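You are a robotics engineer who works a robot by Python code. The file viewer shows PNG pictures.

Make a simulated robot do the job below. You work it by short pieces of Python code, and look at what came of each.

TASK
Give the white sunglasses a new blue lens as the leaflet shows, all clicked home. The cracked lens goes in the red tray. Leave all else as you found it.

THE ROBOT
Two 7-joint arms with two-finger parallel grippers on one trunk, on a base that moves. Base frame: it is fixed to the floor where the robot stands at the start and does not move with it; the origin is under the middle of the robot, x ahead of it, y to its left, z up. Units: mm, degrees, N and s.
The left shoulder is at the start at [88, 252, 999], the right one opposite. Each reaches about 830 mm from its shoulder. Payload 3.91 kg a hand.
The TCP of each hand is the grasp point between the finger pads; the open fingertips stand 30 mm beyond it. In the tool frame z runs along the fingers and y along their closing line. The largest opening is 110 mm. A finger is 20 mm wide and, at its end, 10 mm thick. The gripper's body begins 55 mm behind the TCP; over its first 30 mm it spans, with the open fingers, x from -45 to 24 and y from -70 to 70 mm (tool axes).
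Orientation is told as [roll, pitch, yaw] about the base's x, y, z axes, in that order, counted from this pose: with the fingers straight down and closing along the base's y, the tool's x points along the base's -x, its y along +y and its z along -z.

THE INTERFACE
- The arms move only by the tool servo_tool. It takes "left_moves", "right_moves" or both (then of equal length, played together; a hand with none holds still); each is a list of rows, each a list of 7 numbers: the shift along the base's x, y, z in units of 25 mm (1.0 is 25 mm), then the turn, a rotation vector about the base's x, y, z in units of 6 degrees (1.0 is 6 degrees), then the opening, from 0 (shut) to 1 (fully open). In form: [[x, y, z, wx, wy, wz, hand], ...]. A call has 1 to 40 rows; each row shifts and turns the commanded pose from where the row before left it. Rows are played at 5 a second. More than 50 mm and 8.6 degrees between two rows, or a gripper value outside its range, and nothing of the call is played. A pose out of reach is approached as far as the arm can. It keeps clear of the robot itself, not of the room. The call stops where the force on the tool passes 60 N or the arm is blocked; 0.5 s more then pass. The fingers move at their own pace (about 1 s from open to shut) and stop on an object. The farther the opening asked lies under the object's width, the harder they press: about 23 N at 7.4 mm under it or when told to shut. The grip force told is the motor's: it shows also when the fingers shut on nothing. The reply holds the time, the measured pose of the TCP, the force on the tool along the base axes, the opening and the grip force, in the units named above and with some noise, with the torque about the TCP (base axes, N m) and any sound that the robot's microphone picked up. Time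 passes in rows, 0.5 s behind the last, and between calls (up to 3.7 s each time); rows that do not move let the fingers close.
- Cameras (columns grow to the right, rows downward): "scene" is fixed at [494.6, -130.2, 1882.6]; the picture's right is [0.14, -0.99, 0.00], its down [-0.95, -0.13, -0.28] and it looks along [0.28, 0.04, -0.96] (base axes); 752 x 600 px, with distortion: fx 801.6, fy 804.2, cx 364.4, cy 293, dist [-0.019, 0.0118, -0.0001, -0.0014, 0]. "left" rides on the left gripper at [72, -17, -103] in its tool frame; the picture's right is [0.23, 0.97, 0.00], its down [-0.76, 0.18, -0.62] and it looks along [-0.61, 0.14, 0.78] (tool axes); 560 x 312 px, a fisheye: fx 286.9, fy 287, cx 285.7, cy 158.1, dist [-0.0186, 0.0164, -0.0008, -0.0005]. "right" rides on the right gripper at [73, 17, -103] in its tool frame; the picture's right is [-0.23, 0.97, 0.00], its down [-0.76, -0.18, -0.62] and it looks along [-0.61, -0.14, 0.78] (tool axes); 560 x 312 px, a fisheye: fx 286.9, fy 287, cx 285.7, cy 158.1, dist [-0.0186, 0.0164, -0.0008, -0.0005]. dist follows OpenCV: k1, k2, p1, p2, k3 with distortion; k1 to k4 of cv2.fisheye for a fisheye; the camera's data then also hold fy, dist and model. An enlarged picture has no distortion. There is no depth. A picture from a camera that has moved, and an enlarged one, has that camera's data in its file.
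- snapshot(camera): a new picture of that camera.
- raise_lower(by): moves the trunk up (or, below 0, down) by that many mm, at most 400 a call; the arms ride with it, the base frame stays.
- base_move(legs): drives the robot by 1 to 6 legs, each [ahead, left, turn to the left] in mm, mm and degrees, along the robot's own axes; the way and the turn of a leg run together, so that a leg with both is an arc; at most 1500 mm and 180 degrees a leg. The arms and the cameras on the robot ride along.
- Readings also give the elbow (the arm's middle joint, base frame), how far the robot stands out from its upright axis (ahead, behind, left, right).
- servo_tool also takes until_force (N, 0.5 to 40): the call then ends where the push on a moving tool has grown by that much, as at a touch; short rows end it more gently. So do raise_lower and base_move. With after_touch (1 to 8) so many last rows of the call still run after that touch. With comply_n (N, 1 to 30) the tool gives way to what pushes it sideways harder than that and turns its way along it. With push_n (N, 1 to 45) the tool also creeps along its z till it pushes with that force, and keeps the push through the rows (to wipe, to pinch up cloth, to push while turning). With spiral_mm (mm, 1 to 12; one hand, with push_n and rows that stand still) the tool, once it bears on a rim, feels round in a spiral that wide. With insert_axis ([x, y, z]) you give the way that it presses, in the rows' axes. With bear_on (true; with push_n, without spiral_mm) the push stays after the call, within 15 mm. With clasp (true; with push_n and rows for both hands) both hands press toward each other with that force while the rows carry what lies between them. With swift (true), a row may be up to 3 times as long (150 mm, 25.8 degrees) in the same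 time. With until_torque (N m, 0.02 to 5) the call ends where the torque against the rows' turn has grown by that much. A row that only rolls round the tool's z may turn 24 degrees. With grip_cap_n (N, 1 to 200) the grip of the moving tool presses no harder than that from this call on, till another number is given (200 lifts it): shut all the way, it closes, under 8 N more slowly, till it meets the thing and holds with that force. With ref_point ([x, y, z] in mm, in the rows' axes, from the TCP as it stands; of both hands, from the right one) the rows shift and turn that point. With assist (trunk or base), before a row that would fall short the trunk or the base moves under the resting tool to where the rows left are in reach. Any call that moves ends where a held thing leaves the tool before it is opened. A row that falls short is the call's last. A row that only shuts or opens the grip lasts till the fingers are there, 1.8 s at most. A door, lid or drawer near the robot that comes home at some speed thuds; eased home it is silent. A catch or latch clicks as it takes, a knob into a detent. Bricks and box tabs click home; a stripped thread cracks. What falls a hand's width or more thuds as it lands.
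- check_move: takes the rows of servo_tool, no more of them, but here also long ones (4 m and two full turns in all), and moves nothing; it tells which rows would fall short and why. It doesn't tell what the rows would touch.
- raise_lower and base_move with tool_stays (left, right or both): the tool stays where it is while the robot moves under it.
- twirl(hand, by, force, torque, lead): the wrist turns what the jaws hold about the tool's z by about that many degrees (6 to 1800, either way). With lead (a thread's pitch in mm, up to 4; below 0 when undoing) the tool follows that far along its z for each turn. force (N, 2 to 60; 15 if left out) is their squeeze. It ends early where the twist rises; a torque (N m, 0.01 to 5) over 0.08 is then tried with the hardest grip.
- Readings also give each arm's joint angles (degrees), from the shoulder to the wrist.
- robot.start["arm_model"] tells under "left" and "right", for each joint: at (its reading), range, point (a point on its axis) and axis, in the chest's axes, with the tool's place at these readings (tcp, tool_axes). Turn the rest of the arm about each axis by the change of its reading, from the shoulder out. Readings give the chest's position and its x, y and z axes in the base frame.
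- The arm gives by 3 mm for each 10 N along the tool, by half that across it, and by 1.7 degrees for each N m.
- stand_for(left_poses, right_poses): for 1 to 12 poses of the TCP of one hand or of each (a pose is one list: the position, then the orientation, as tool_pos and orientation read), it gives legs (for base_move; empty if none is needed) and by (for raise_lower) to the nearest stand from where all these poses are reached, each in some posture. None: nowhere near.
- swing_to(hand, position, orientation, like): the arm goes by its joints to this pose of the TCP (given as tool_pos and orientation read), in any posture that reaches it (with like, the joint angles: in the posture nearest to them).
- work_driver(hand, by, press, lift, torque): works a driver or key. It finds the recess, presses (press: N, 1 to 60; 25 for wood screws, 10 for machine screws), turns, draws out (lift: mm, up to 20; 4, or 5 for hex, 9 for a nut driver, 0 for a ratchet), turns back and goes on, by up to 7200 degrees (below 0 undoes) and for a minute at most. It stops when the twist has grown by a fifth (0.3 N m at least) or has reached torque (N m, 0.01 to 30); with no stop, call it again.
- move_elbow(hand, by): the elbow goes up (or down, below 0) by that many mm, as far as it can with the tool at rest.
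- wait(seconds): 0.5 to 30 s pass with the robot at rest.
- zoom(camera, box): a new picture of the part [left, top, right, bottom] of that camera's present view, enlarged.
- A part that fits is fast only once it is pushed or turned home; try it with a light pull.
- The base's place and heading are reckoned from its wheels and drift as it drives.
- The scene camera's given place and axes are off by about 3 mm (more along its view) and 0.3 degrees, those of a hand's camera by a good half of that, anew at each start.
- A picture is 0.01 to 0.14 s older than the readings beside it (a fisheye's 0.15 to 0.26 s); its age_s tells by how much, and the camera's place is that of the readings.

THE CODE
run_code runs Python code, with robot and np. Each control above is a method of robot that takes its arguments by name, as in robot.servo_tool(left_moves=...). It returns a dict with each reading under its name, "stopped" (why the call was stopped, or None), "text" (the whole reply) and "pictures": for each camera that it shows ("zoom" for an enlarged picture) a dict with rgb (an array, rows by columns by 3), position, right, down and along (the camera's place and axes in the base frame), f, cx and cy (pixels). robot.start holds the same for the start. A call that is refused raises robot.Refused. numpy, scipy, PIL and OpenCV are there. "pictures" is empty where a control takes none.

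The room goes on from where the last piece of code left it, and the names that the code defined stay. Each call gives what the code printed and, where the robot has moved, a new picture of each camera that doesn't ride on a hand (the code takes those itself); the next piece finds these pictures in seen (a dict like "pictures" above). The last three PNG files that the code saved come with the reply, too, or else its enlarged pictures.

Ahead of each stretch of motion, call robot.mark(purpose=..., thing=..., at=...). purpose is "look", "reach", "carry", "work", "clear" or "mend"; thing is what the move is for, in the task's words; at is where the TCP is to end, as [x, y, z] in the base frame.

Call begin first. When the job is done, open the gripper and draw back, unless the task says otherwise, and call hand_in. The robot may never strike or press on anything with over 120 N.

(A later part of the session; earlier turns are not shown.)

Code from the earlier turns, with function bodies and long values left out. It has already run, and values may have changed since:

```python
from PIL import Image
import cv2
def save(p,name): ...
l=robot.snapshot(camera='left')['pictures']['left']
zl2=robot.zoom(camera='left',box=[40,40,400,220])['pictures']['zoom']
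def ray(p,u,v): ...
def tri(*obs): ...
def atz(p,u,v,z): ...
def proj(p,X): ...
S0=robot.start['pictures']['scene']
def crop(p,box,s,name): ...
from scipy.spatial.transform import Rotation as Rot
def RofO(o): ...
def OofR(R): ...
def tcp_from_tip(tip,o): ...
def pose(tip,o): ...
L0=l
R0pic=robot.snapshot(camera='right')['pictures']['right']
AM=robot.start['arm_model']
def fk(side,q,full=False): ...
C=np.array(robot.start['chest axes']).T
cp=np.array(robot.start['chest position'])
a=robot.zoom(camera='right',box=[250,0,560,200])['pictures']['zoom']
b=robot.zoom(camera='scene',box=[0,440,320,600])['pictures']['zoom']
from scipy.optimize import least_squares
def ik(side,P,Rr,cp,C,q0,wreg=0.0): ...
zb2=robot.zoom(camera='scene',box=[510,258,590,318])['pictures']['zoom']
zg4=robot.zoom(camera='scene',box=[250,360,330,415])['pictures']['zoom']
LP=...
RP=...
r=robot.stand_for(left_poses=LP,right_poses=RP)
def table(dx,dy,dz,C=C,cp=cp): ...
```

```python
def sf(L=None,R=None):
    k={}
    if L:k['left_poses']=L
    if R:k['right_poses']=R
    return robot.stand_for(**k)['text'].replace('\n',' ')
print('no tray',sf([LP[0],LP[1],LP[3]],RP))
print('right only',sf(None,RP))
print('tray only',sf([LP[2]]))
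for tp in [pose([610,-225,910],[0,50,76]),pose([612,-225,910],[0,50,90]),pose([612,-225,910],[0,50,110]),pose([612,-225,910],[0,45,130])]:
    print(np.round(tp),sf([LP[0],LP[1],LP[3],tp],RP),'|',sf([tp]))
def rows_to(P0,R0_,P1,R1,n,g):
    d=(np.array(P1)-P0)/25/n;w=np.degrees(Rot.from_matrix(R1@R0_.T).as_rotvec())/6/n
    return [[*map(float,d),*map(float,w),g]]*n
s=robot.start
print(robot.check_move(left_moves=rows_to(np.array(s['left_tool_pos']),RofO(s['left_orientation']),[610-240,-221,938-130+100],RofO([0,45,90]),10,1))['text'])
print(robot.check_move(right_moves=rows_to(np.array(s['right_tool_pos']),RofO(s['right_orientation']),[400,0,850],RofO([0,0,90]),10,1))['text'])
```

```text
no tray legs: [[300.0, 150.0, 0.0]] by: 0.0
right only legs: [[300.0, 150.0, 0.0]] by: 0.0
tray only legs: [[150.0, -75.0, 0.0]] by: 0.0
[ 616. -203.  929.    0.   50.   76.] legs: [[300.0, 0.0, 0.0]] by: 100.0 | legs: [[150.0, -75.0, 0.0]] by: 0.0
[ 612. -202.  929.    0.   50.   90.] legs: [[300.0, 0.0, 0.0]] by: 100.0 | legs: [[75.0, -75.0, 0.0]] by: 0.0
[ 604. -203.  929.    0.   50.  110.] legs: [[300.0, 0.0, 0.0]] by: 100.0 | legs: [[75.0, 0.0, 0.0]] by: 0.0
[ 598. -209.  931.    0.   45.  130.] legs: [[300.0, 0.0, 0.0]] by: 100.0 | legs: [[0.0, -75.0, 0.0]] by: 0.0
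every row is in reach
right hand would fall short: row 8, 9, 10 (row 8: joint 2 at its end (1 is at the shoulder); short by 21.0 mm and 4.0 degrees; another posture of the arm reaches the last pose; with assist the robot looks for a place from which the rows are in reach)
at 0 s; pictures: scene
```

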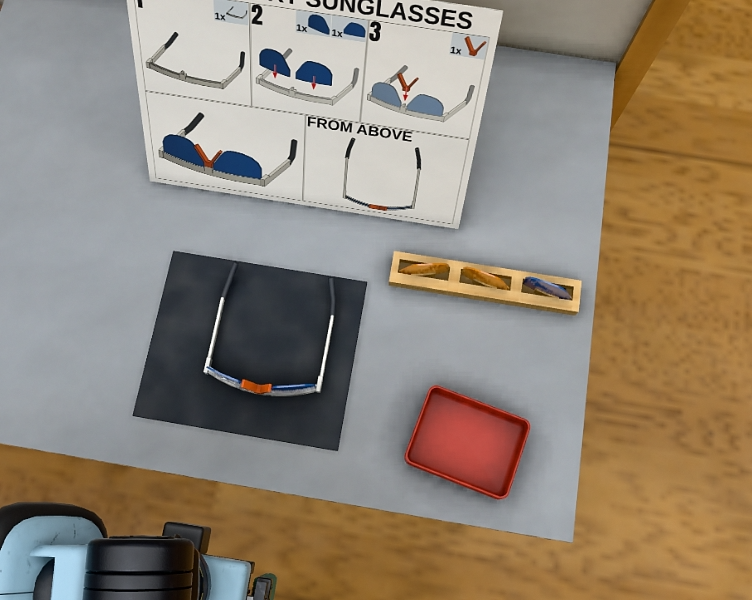

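```python
robot.mark(purpose='reach',thing='white sunglasses',at=[431,12,1254])
r=robot.raise_lower(by=120); print(r['text']); last=r
C=np.array(r['chest axes']).T;cp=np.array(r['chest position'])
LP[2]=pose([612,-228,910],[0,50,90])
for dx in (220,270):
    print(dx);table(dx,0,0,C,cp)
a=robot.zoom(camera='right',box=[200,0,560,120])['pictures']['zoom']; save(a,'a.png')
```

```text
time_s: 2.0
left_tool_pos: [433.5, 12.5, 1252.9]
left_orientation: [0.0, 0.1, 0.0]
left_wrist_force: [-0.1, -0.1, 0.1]
left_wrist_torque: [-0.01, 0.02, 0.03]
left_gripper_width: 110.0
left_grasp_force: 0.2
left_joint angles: [151.0, 8.4, -74.9, 74.6, -61.5, 115.2, -102.9]
left_elbow: [348.5, 273.4, 1299.8]
right_tool_pos: [349.6, -411.6, 1184.1]
right_orientation: [-0.1, 0.1, 0.0]
right_wrist_force: [0.4, -0.2, 0.2]
right_wrist_torque: [0.0, -0.02, 0.02]
right_gripper_width: 110.3
right_grasp_force: 0.1
right_joint angles: [35.1, 121.0, 19.9, 110.4, 129.1, -101.1, 28.2]
right_elbow: [78.2, -532.2, 1298.2]
trunk travel left (down, up): [-378.0, 136.0]
robot x, y, heading: [0.7, -0.7, -0.2]
stands out: [478.0, 298.0, 345.0, 612.0]
chest position: [50.5, 0.1, 1124.8]
chest axes: [[0.8773, 0.0001, -0.4799], [0.0, 1.0, 0.0001], [0.4799, -0.0001, 0.8773]]
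220
left [653.  80. 919.   0.  50.  76.] [ 94.  47. -73. 112. -69.  60. -51.] 0.0 32 elbow [ 516.  478. 1022.]
left [653.  80. 989.   0.  50.  76.] [104.  48. -72. 114. -62.  62. -46.] 0.0 30 elbow [ 527.  480. 1061.]
left [ 612. -205.  929.    0.   50.   90.] [ 105.    5.  -87.  101. -109.   44.    8.] 0.0 28 elbow [ 613.  249. 1037.]
left [656. 120. 916.   0.  50. 100.] [ 86.  58. -67. 125. -88.  48. -24.] 0.0 19 elbow [ 462.  521. 1019.]
right [641.  24. 925.   0.   0.  90.] [126.  10. -98. 102.  96. -82.   1.] 0.0 33 elbow [ 619. -281. 1153.]
right [641.  24. 990.   0.   0.  90.] [133.  10. -94. 101. 104. -86.  -0.] 0.0 29 elbow [ 611. -283. 1195.]
right [705.  24. 910.   0.   0.  90.] [123.   8. -98.  89.  94. -83. -10.] 0.0 31 elbow [ 621. -271. 1136.]
right [ 818. -322.  930.    0.    0.   76.] [123.  45. -97.  78.  94. -87. -43.] 0.0 28 elbow [ 545. -465. 1133.]
right [ 818. -322.  990.    0.    0.   76.] [131.  44. -99.  77.  99. -92. -44.] 0.0 23 elbow [ 543. -462. 1166.]
right [647.  60. 930.   0.   0.  76.] [126.   4. -97.  95.  97. -83.  15.] 0.0 27 elbow [ 620. -246. 1154.]
right [647.  60. 990.   0.   0.  76.] [133.   4. -94.  94. 104. -86.  13.] 0.0 27 elbow [ 613. -246. 1194.]
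270
left [653.  80. 919.   0.  50.  76.] [ 97.  52. -79. 123. -71.  53. -46.] 0.0 21 elbow [ 551.  498. 1038.]
left [653.  80. 989.   0.  50.  76.] [101.  52. -70. 125. -66.  60. -39.] 0.0 19 elbow [ 558.  496. 1056.]
left [ 612. -205.  929.    0.   50.   90.] [ 103.    4.  -88.  109. -119.   48.   20.] 0.0 27 elbow [ 660.  244. 1027.]
left [656. 120. 916.   0.  50. 100.] [ 82.  63. -65. 135. -94.  47. -17.] 0.0 9 elbow [ 487.  535. 1020.]
right [641.  24. 925.   0.   0.  90.] [127.  10. -97. 112.  95. -82.  11.] 0.0 32 elbow [ 668. -280. 1157.]
right [641.  24. 990.   0.   0.  90.] [134.  11. -93. 110. 104. -85.   9.] 0.0 30 elbow [ 660. -283. 1199.]
right [705.  24. 910.   0.   0.  90.] [124.  10. -98. 100.  94. -82.  -1.] 0.0 33 elbow [ 670. -280. 1141.]
right [ 818. -322.  930.    0.    0.   76.] [124.  52. -97.  93.  93. -87. -36.] 0.0 28 elbow [ 564. -497. 1132.]
right [ 818. -322.  990.    0.    0.   76.] [132.  52. -98.  92.  98. -92. -36.] 0.0 23 elbow [ 563. -494. 1164.]
right [647.  60. 930.   0.   0.  76.] [127.   4. -97. 105.  96. -82.  24.] 0.0 27 elbow [ 669. -245. 1159.]
right [647.  60. 990.   0.   0.  76.] [133.   4. -93. 103. 104. -85.  22.] 0.0 27 elbow [ 662. -248. 1198.]
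at 2 s; pictures: scene, a.png
```

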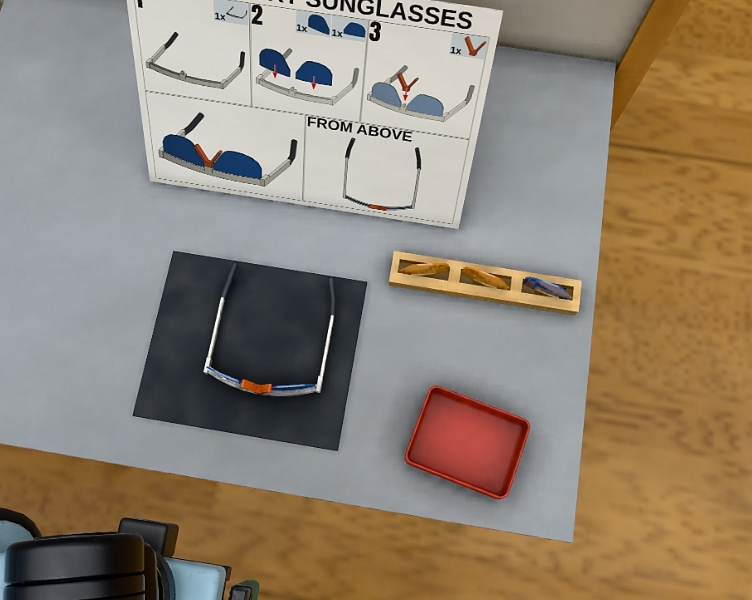

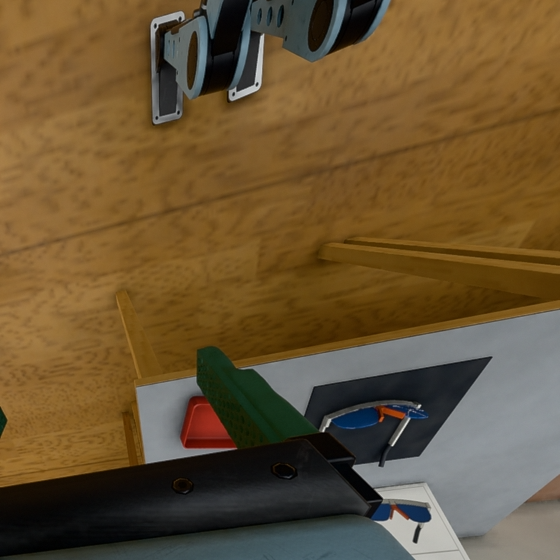

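```python
def sh(PP,dx,dy=0): return [[p[0]-dx,p[1]-dy]+p[2:] for p in PP]
print(sf(LP,RP))
for dx in (200,220,240,260): print(dx,sf(sh(LP,dx),sh(RP,dx)))
for p in sh(RP,220): print(np.round(p),sf(None,[p]))
for p in sh(LP,220): print(np.round(p),sf([p]), robot.check_move(left_moves=rows_to(np.array(last['left_tool_pos']),RofO(last['left_orientation']),p[:3],RofO(p[3:]),14,1))['text'])
```

```text
legs: [[300.0, 0.0, 0.0]] by: 0.0
200 legs: [[75.0, 0.0, 0.0]] by: 0.0
220 legs: [[75.0, 0.0, 0.0]] by: 0.0
240 legs: [] by: 0.0
260 legs: [] by: 0.0
[421.  24. 925.   0.   0.  90.] legs: [] by: 0.0
[421.  24. 990.   0.   0.  90.] legs: [] by: 0.0
[485.  24. 910.   0.   0.  90.] legs: [] by: 0.0
[ 598. -322.  930.    0.    0.   76.] legs: [[75.0, 0.0, 0.0]] by: 0.0
[ 598. -322.  990.    0.    0.   76.] legs: [[75.0, 0.0, 0.0]] by: 0.0
[427.  60. 930.   0.   0.  76.] legs: [] by: 0.0
[427.  60. 990.   0.   0.  76.] legs: [] by: 0.0
[433.  80. 919.   0.  50.  76.] legs: [] by: 0.0 every row is in reach
[433.  80. 989.   0.  50.  76.] legs: [] by: 0.0 every row is in reach
[ 392. -205.  929.    0.   50.   90.] legs: [] by: 0.0 every row is in reach
[436. 120. 916.   0.  50. 100.] legs: [] by: 0.0 every row is in reach
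at 2 s; pictures: scene
```

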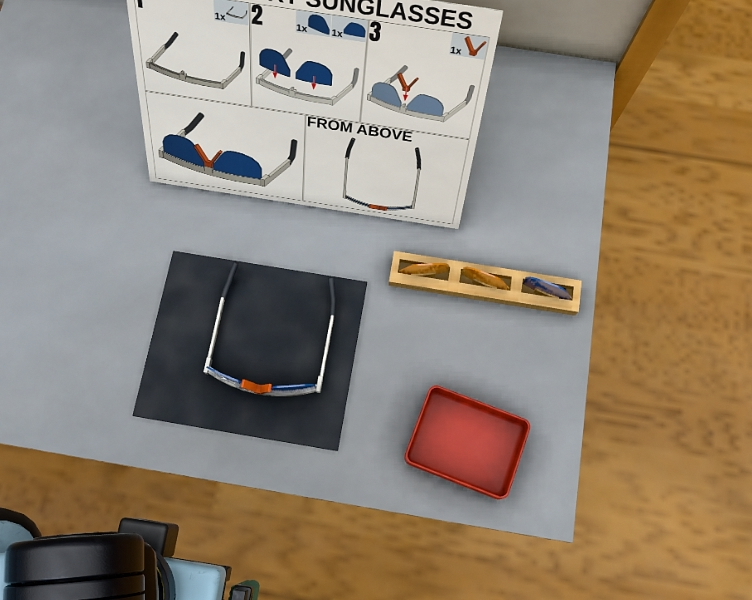

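```python
robot.mark(purpose='reach',thing='white sunglasses',at=[673,12,1253])
r=robot.base_move(legs=[[240,0,0]]); print(r['text']); last=r
C=np.array(r['chest axes']).T;cp=np.array(r['chest position'])
l=robot.snapshot(camera='left')['pictures']['left']; rr=robot.snapshot(camera='right')['pictures']['right']
Image.fromarray(np.vstack([l['rgb'],rr['rgb']])).save('c.png')
```

```text
time_s: 4.4
left_tool_pos: [670.4, 11.6, 1253.4]
left_orientation: [-0.1, 0.0, -0.2]
left_wrist_force: [0.1, -1.2, 0.4]
left_wrist_torque: [-0.02, 0.01, 0.02]
left_gripper_width: 110.0
left_grasp_force: 0.0
left_joint angles: [151.1, 8.4, -74.9, 74.6, -61.5, 115.2, -102.9]
left_elbow: [583.9, 270.0, 1300.8]
right_tool_pos: [585.8, -413.1, 1185.6]
right_orientation: [0.0, 0.0, -0.2]
right_wrist_force: [-0.3, -0.6, 0.8]
right_wrist_torque: [0.02, 0.01, 0.01]
right_gripper_width: 110.3
right_grasp_force: 0.1
right_joint angles: [35.2, 121.1, 19.9, 110.4, 129.2, -101.2, 28.2]
right_elbow: [313.3, -533.7, 1296.8]
trunk travel left (down, up): [-379.0, 135.0]
robot x, y, heading: [237.0, -0.4, -0.2]
stands out: [477.0, 299.0, 345.0, 611.0]
chest position: [288.2, -0.3, 1123.9]
chest axes: [[0.8776, -0.0028, -0.4793], [0.0032, 1.0, 0.0], [0.4793, -0.0015, 0.8776]]
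at 4 s; pictures: scene, c.png
```

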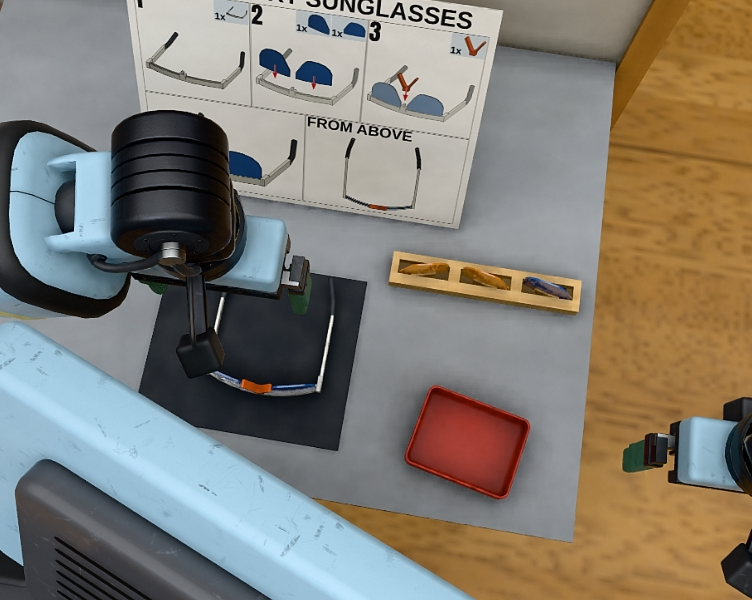

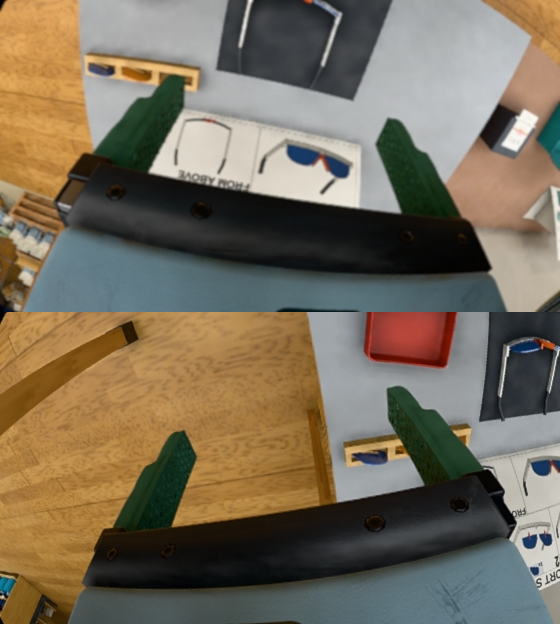

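```python
def zoom_at(cam,X,half,name=None):
    p=robot.snapshot(camera=cam)['pictures'][cam]
    u,v=proj(p,X);H,W=p['rgb'].shape[:2]
    hx=min(half,max(2,u),max(2,W-u));hy=min(half,max(2,v),max(2,H-v))
    if cam=='scene': hy=min(hy,hx*0.8)
    u=np.clip(u,hx,W-hx);v=np.clip(v,hy,H-hy)
    z=robot.zoom(camera=cam,box=[int(round(u-hx)),int(round(v-hy)),int(round(u+hx)),int(round(v+hy))])['pictures']['zoom']
    if name: save(z,name)
    return z
def pair(a,b,name): Image.fromarray(np.hstack([a['rgb'],b['rgb']])).save(name)
A_lr=zoom_at('left',[818,-300,900],35);A_rr=zoom_at('right',[818,-315,900],35);pair(A_lr,A_rr,'a.png')
A_lg=robot.zoom(camera='left',box=[200,0,400,40])['pictures']['zoom'];A_rg=robot.zoom(camera='right',box=[470,0,560,110])['pictures']['zoom'];pair(A_lg,A_rg,'b.png')
Fl=robot.zoom(camera='left',box=[90,40,460,230])['pictures']['zoom'];Fr=robot.zoom(camera='right',box=[100,50,490,230])['pictures']['zoom'];pair(Fl,Fr,'c.png')
```

```text
at 4 s; pictures: a.png, b.png, c.png
```

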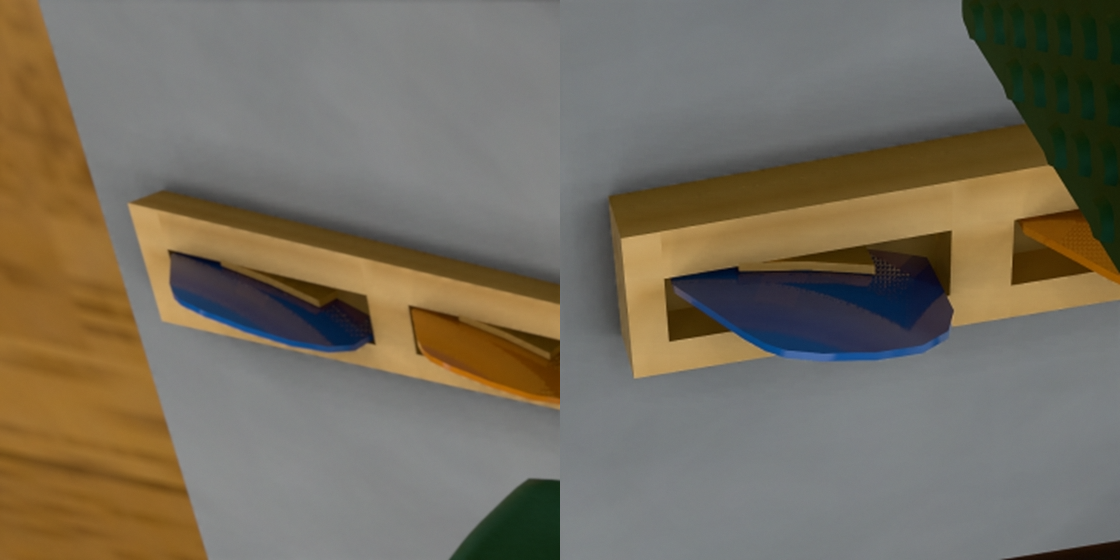

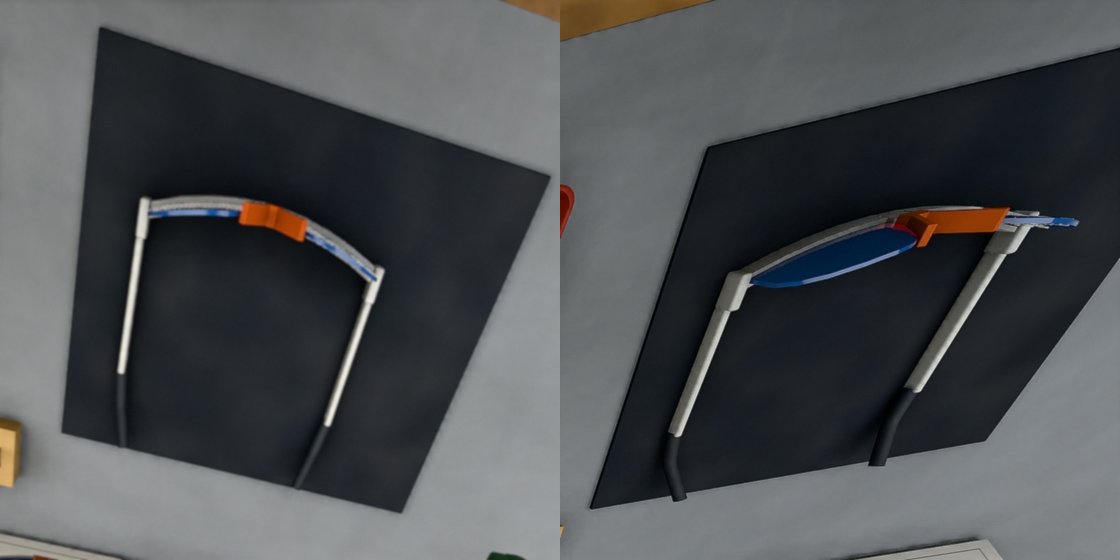

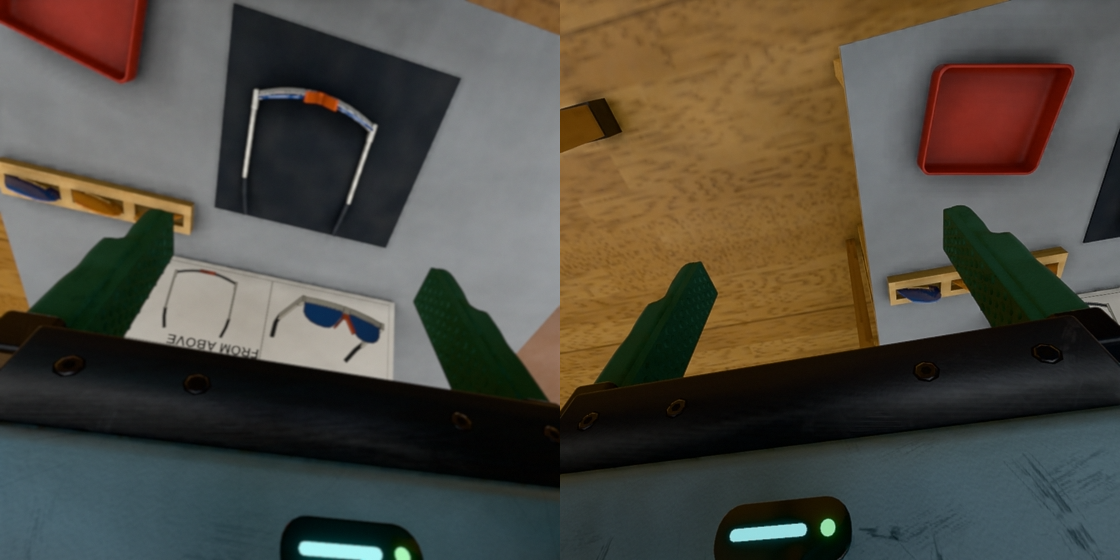

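```python
print('mat NR',tri((A_lg,100,27),(A_rg,707-560,147)),atz(S0,338,450,877))
print('mat FR',tri((A_lg,62,432),(A_rg,591-560,508)),atz(S0,367,282,877))
print('mat FL',tri((A_lg,402,513),(A_rg,986-560,441)),atz(S0,174,251,877))
print('rack top NR',tri((A_lr,129,203),(A_rr,621-560,237)),tri((A_lr,129,203),(A_rr,621-560,237),(zb2,644,521)))
print('rack top FR',tri((A_lr,161,319),(A_rr,634-560,378)))
print('rack bot NR',tri((A_lr,163,191),(A_rr,609-560,197)))
print('nose L tip front',tri((A_lg,307,219),(A_rg,1008-560,208)))
print('nose R tip front',tri((A_lg,242,203),(A_rg,931-560,223)))
print('temple R end',tri((A_lg,122,374),(A_rg,677-560,436)))
print('temple L end',tri((A_lg,329,426),(A_rg,916-560,391)))
def toolpt(side,r,p): return np.array(r[side+'_tool_pos'])+RofO(r[side+'_orientation'])@np.array(p,float)
def dots(p,pts,col=(255,0,255),rad=2):
    im=np.ascontiguousarray(p['rgb']).copy()
    for X in pts:
        u,v=proj(p,X);cv2.circle(im,(int(round(u)),int(round(v))),rad,col,-1)
    return {**p,'rgb':im}
FT={}
for side,nm in (('left','a.png'),('right','b.png')):
    out=[]
    w=last[side+'_gripper_width']/2
    for sg in (-1,1):
        z=zoom_at(side,toolpt(side,last,[0,sg*57,18]),40);FT[side,sg]=z
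        out.append(dots(z,[toolpt(side,last,[x,sg*y,zz]) for x in (-10,10) for y in (w,w+10) for zz in (30,)]+[toolpt(side,last,[x,sg*w,zz]) for x in (-10,10) for zz in (20,10,0)]))
    pair(*out,nm)
rFT=last
```

```text
mat NR (array([580.6, -81.6, 878.4]), [0.8, 0.8]) [581.04 -85.03 877.  ]
mat FR (array([800.7, -86. , 878.8]), [0.7, 0.7]) [800.63 -90.31 877.  ]
mat FL (array([806.5, 174.2, 879.6]), [1.7, 1.7]) [807.21 169.29 877.  ]
rack top NR (array([ 795.7, -359.9,  895.3]), [0.2, 0.2]) (array([ 794.8, -361.4,  895.7]), [1.7, 1.5, 3.0])
rack top FR (array([ 837.3, -361. ,  896. ]), [0.5, 0.5])
rack bot NR (array([ 795.9, -359.9,  877.9]), [0.2, 0.2])
nose L tip front (array([634.4,  42.4, 923.5]), [1.4, 1.4])
nose R tip front (array([633.9,   6.8, 924.5]), [0.1, 0.1])
temple R end (array([748.6, -48.3, 886.9]), [0.8, 0.8])
temple L end (array([751.6,  97.1, 885.9]), [1.1, 1.1])
at 4 s; pictures: a.png, b.png
```

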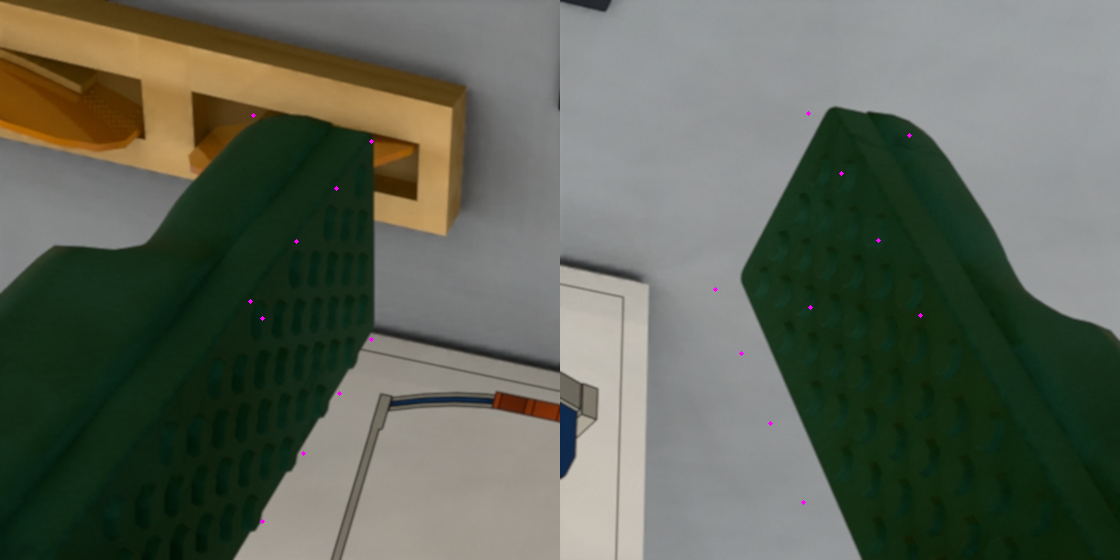

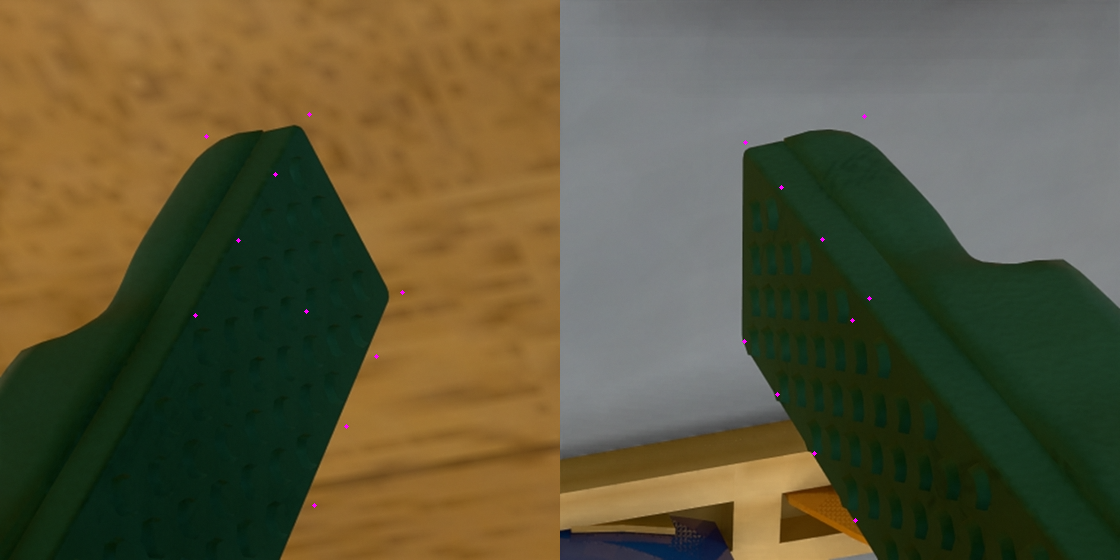

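```python
CORN={('left',-1):[(372,132),(374,330)],('left',1):[(271,105),(180,277)],('right',-1):[(300,124),(390,296)],('right',1):[(184,149),(182,345)]}
CAL={'left':np.zeros(6),'right':np.zeros(6),'scene':np.zeros(6)}
def corr(p,c):
    B=np.array([p['right'],p['down'],p['along']],float).T
    B2=B@Rot.from_rotvec(np.radians(c[3:])).as_matrix()
    return {**p,'position':np.array(p['position'])+B@c[:3],'right':B2[:,0],'down':B2[:,1],'along':B2[:,2]}
for side in ('left','right'):
    def f(c):
        res=[]
        for sg in (-1,1):
            for x,uv in zip((10,-10),CORN[side,sg]):
                res+=list((proj(corr(FT[side,sg],c),toolpt(side,rFT,[x,sg*55.15,30]))-uv)/3)
        return np.r_[res,c[:3]/1.7,c[3:]/0.17]
    s=least_squares(f,np.zeros(6));CAL[side]=s.x;print(side,s.x,s.fun[:8]*3)
q0=np.array(last['right_joint angles']);pp=pose([639,22,990],[0,0,89])
q1,e,m=ik('right',pp[:3],RofO(pp[3:]),cp,C,np.array([130,20,-100,110,90,-70,0.]),2.0);print(q1,e,m)
for t in np.linspace(0,1,11):
    P,Rr,pts,_=fk('right',q0+(q1-q0)*t,True);print(round(t,1),(C@P+cp).round(),OofR(C@Rr).round(),(C@pts[3]+cp).round())
```

```text
left [-1.05  0.35  2.06 -0.06 -0.08  0.14] [ 1.69 -2.79  0.18  1.35  0.81 -2.09 -3.24  4.09]
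right [ 0.48 -0.77  0.94 -0.01  0.03 -0.01] [-1.34 -3.02  2.92  2.96 -0.99 -1.88 -0.24  2.13]
[136.22  10.77 -91.63 103.76 107.18 -87.59   3.2 ] 0.0054790840543572465 27.409086638702107
0.0 [ 585. -413. 1185.] [ 0.  0. -0.] [ 311. -532. 1297.]
0.1 [ 586. -443. 1151.] [11. -2. -2.] [ 298. -563. 1236.]
0.2 [ 600. -446. 1110.] [21. -4.  0.] [ 308. -581. 1173.]
0.3 [ 625. -421. 1073.] [29. -7.  5.] [ 338. -585. 1117.]
0.4 [ 655. -371. 1048.] [ 35. -10.  12.] [ 386. -574. 1075.]
0.5 [ 680. -302. 1037.] [ 37. -13.  23.] [ 445. -549. 1052.]
0.6 [ 694. -223. 1037.] [ 36. -16.  35.] [ 505. -513. 1052.]
0.7 [ 692. -142. 1042.] [ 30. -18.  49.] [ 559. -465. 1073.]
0.8 [ 677.  -70. 1043.] [ 21. -16.  64.] [ 599. -410. 1111.]
0.9 [ 656.  -14. 1036.] [ 11. -10.  78.] [ 621. -350. 1161.]
1.0 [ 639.   22. 1020.] [-0. -0. 89.] [ 622. -286. 1214.]
at 4 s; pictures: none, as the robot has not moved
```

```python
from scipy.spatial.transform import Slerp
def cur(side): return np.array(last[side+'_tool_pos'],float),RofO(last[side+'_orientation'])
def path(side,wps,n,g0,g1,rnd=0.0,gspan=(0,0.7),start=None):
    # wps: TCP poses; eased, corners rounded
    P0,Rs=start or cur(side)
    Ps=np.array([P0]+[w[:3] for w in wps],float);Rr=Rot.from_matrix([Rs]+[RofO(w[3:]) for w in wps])
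    d=np.maximum(np.linalg.norm(np.diff(Ps,axis=0),axis=1),[np.degrees((Rr[i+1]*Rr[i].inv()).magnitude())*4 for i in range(len(wps))])+1e-6
    s=np.r_[0,np.cumsum(d)];L=s[-1]
    N=800;ss=np.linspace(0,L,N);Pd=np.array([np.interp(ss,s,Ps[:,k]) for k in range(3)]).T
    rv=(Slerp(s,Rr)(ss)*Rr[0].inv()).as_rotvec();D=np.c_[Pd,rv]
    k=min(int(rnd/L*N),N-2)
    if k>1:
        E=np.r_[2*D[0]-D[k:0:-1],D,2*D[-1]-D[-2:-k-2:-1]];D=np.array([np.convolve(E[:,j],np.ones(2*k+1)/(2*k+1),'valid') for j in range(6)]).T
    t=np.linspace(0,1,n+1);v=np.minimum(1,np.minimum((t[1:]+t[:-1])/2,1-(t[1:]+t[:-1])/2)/0.25);u=np.r_[0,np.cumsum(v)];u=u/u[-1]*L
    Q=np.array([np.interp(u,ss,D[:,j]) for j in range(6)]).T
    rows=[]
    for i in range(n):
        w=np.degrees((Rot.from_rotvec(Q[i+1,3:])*Rot.from_rotvec(Q[i,3:]).inv()).as_rotvec())/6
        g=g0 if t[i+1]<=gspan[0] else g1
        rows.append([*map(float,(Q[i+1,:3]-Q[i,:3])/25),*map(float,w),float(g/110)])
    return rows
def show(r):
    print('t',r['time_s'],'stopped',r['stopped'])
    for s in ('left','right'):
        print(s,'tcp',r[s+'_tool_pos'],'tip',toolpt(s,r,[0,0,30]).round(1),r[s+'_orientation'],'F',r[s+'_wrist_force'],'T',r[s+'_wrist_torque'],'w',r[s+'_gripper_width'],'g',r[s+'_grasp_force'])
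    known=('time_s','left_','right_','trunk','robot x','stands','chest')
    for ln in r['text'].split('\n'):
        if not ln.startswith(known) or 'mean' in ln: print('  >',ln)
def servo(**k):
    global last
    last=robot.servo_tool(**k);show(last);return last
oL=[0,50,75.5]
hov=pose(np.array([647,62,903])-60*RofO(oL)[:,2]+[0,0,8],oL)
rows=path('left',[hov],20,110,26)
print(robot.check_move(left_moves=rows)['text'])
robot.mark(purpose='reach',thing='cracked lens',at=hov[:3]);print(np.round(hov,1))
servo(left_moves=rows);print(last['left_joint angles'],last['left_elbow'])
robot.mark(purpose='reach',thing='nose piece',at=pp[:3])
last=robot.swing_to(hand='right',position=pp[:3],orientation=pp[3:],like=[float(x) for x in q1]);show(last);print(last['right_joint angles'],last['chest position'])
l=robot.snapshot(camera='left');print(l.keys());l=l['pictures']['left']; rr=robot.snapshot(camera='right')['pictures']['right']
Image.fromarray(np.vstack([l['rgb'],rr['rgb']])).save('c.png')
```

```text
every row is in reach
[664.3 128.7 968.9   0.   50.   75.5]
t 8.6 stopped None
left tcp [665.5, 129.6, 968.7] tip [659.6 107.4 949.4] [0.4, 50.0, 75.6] F [0.3, 0.8, 0.1] T [-0.03, -0.02, -0.01] w 26.2 g 0.1
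right tcp [585.7, -412.6, 1184.6] tip [ 585.7 -412.5 1154.6] [0.1, 0.0, -0.2] F [0.1, 0.4, -0.7] T [0.0, -0.01, -0.01] w 110.3 g 0.0
  > left joints allow a turn about the tool's z of: [120.0, -270.0]
[111.8, 56.9, -86.0, 114.7, -53.0, 58.6, -58.7] [512.6, 514.4, 1093.4]
Traceback (most recent call last):
  File "code17", line 39, in <module>
    last=robot.swing_to(hand='right',position=pp[:3],orientation=pp[3:],like=[float(x) for x in q1]);show(last);print(last['right_joint angles'],last['chest position'])
Refused: it found no way there; nothing moved
at 9 s; pictures: scene
```

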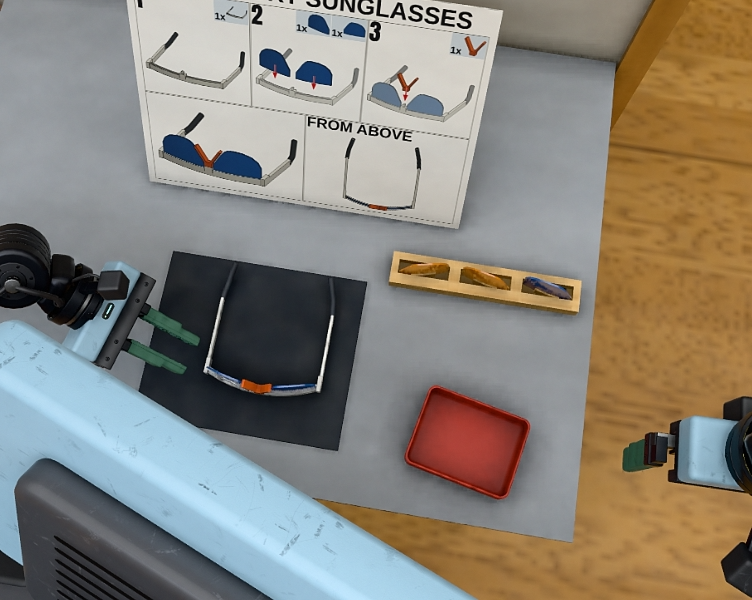

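```python
l=robot.snapshot(camera='left');print(l.keys());l=l['pictures']['left']
for i in range(4): 
    p=robot.snapshot(camera='left')['pictures']['left'];print(p['position'],p['along'])
save(l,'a.png')
B_l=zoom_at('left',[645,60,900],55);B_l2=zoom_at('left',[640,25,905],35);pair(B_l,B_l2,'b.png');rB=last
B_s=zoom_at('scene',[660,95,930],63,'c.png')
for tp in (pp,pose([639,-100,1000],[0,0,89])):
    print(robot.check_move(right_moves=path('right',[tp],24,110,30))['text'])
```

```text
dict_keys(['stopped', 'text', 'taken', 'pictures'])
[ 691.5  156.8 1090.3] [-0.19 -0.16 -0.97]
[ 691.5  156.8 1090.3] [-0.19 -0.16 -0.97]
[ 691.5  156.8 1090.3] [-0.19 -0.16 -0.97]
[ 691.5  156.8 1090.3] [-0.19 -0.16 -0.97]
right hand would fall short: row 16, 17, 18, 19, 20, 21, 22, 23 (row 16: joint 2 at its end (1 is at the shoulder); short by 8.0 mm and 2.0 degrees; another posture of the arm reaches the last pose; with assist the robot looks for a place from which the rows are in reach)
right hand would fall short: row 23 (row 23: joint 2 at its end (1 is at the shoulder); short by 6.0 mm and 2.0 degrees; another posture of the arm reaches the last pose; with assist the robot looks for a place from which the rows are in reach)
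at 9 s; pictures: scene, a.png, b.png, c.png
```

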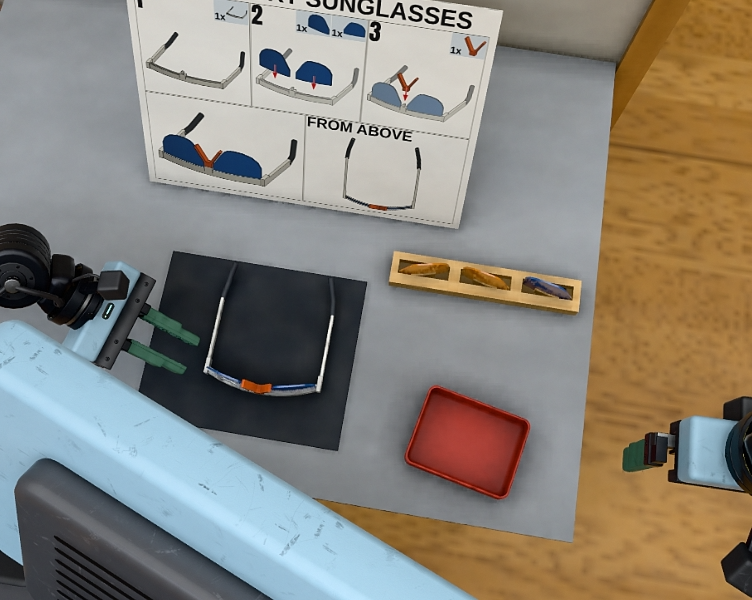

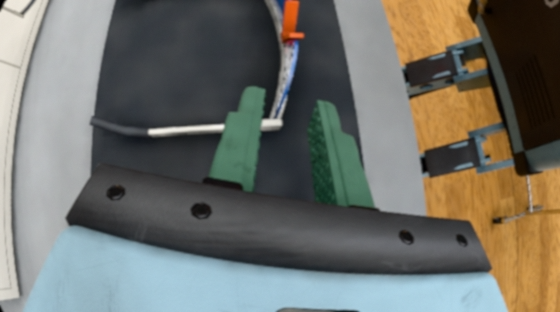

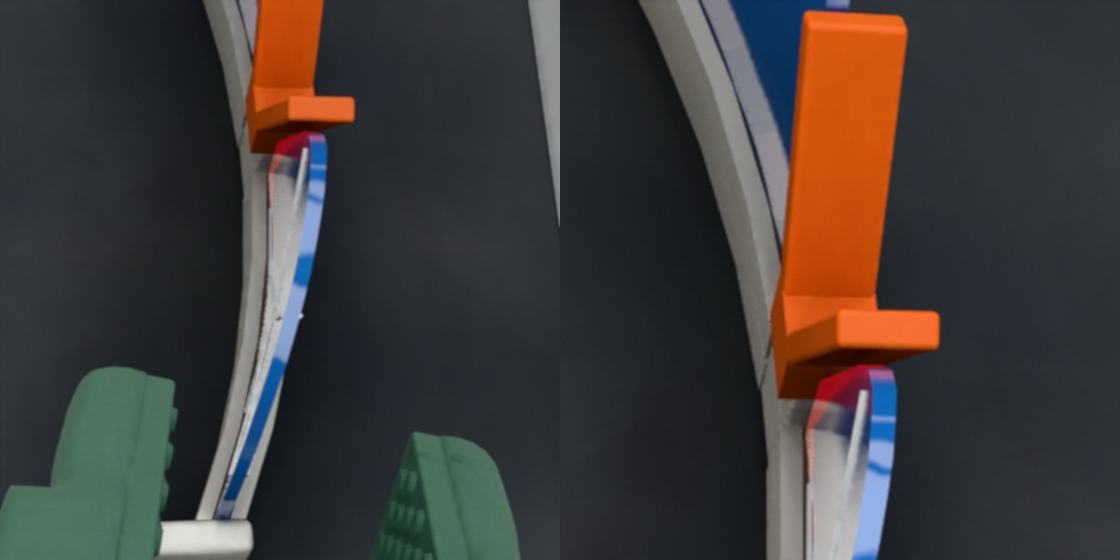

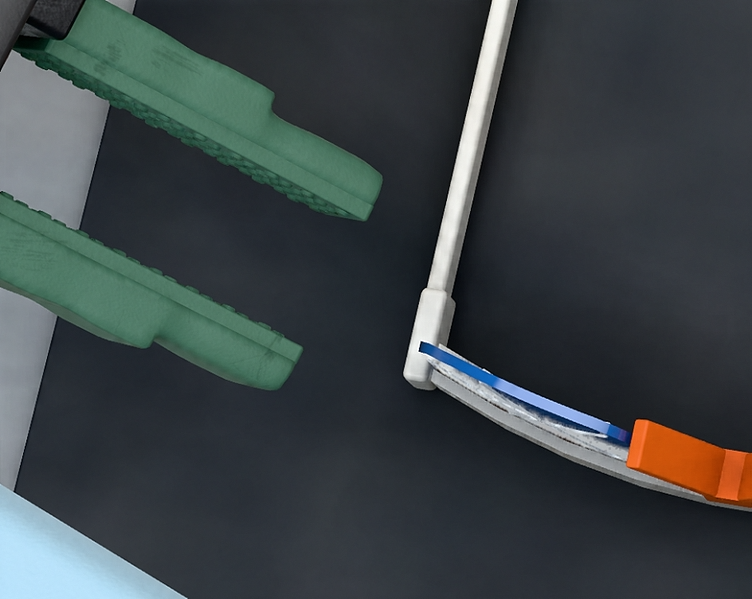

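```python
w=rB['left_gripper_width']/2
for pt,uv in (([10,-w,30],(371,203)),([-10,-w,30],(364,220)),([10,w,30],(303,346))):
    X=toolpt('left',rB,pt);print(X,atz(B_s,*uv,X[2])-X)
done=False
for tip,o in (([639,0,1010],[0,0,89]),([639,-40,1000],[0,0,89]),([645,-90,1000],[0,0,85]),([660,-150,1010],[0,0,70]),([670,-230,1020],[10,-10,50])):
    pp=pose(tip,o)
    q1,e,m=ik('right',pp[:3],RofO(pp[3:]),cp,C,np.array([130,20,-100,110,90,-70,0.]),2.0)
    try:
        robot.mark(purpose='reach',thing='nose piece',at=pp[:3])
        last=robot.swing_to(hand='right',position=pp[:3],orientation=pp[3:],like=[float(x) for x in q1]);done=True;break
    except robot.Refused as ex: print(tip,q1.round(),ex)
if done:
    show(last);print(last['right_joint angles'],last['chest position'])
    l=robot.snapshot(camera='left')['pictures']['left']; rr=robot.snapshot(camera='right')['pictures']['right']
    Image.fromarray(np.vstack([l['rgb'],rr['rgb']])).save('c.png')
```

```text
[670.65  97.84 957.02] [ 3.46 -4.18  0.  ]
[673.85 110.29 941.7 ] [ -0.4  -12.23   0.  ]
[645.31 104.49 957.14] [-1.34 -3.32  0.  ]
t 20.1 stopped None
left tcp [665.6, 129.7, 968.7] tip [659.7 107.5 949.4] [0.3, 49.9, 75.6] F [0.4, -0.1, 0.7] T [-0.03, -0.02, 0.01] w 26.2 g 0.1
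right tcp [639.3, 1.0, 1040.1] tip [ 639.3    1.  1010.1] [0.0, 0.0, 88.8] F [0.0, 0.0, 0.0] T [-0.02, -0.01, 0.03] w 110.3 g 0.1
[136.2, 14.4, -88.4, 106.0, 107.9, -91.1, 3.0] [289.7, -0.8, 1123.7]
at 20 s; pictures: scene, c.png
```

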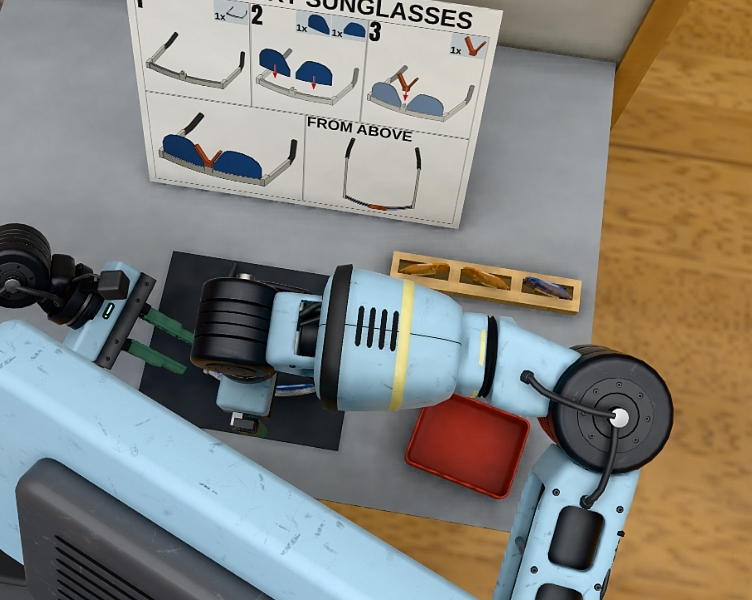

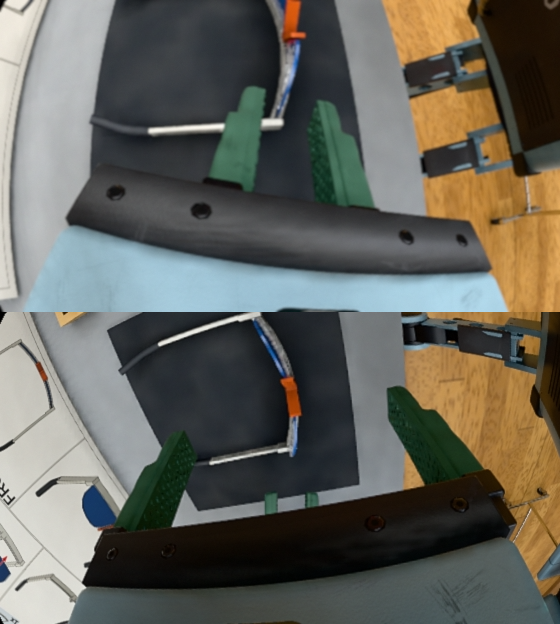

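```python
rC=last
C_r=zoom_at('right',[640,25,905],30);C_r2=zoom_at('right',[652,80,895],32);pair(C_r,C_r2,'a.png')
C_r3=zoom_at('right',[660,107,949],32);C_r4=zoom_at('right',[650,-30,895],35);pair(C_r3,C_r4,'b.png')
C_l=zoom_at('left',[640,25,905],35);C_l2=zoom_at('left',toolpt('left',last,[0,0,30]),50);pair(C_l,C_l2,'c.png')
```

```text
at 20 s; pictures: a.png, b.png, c.png
```

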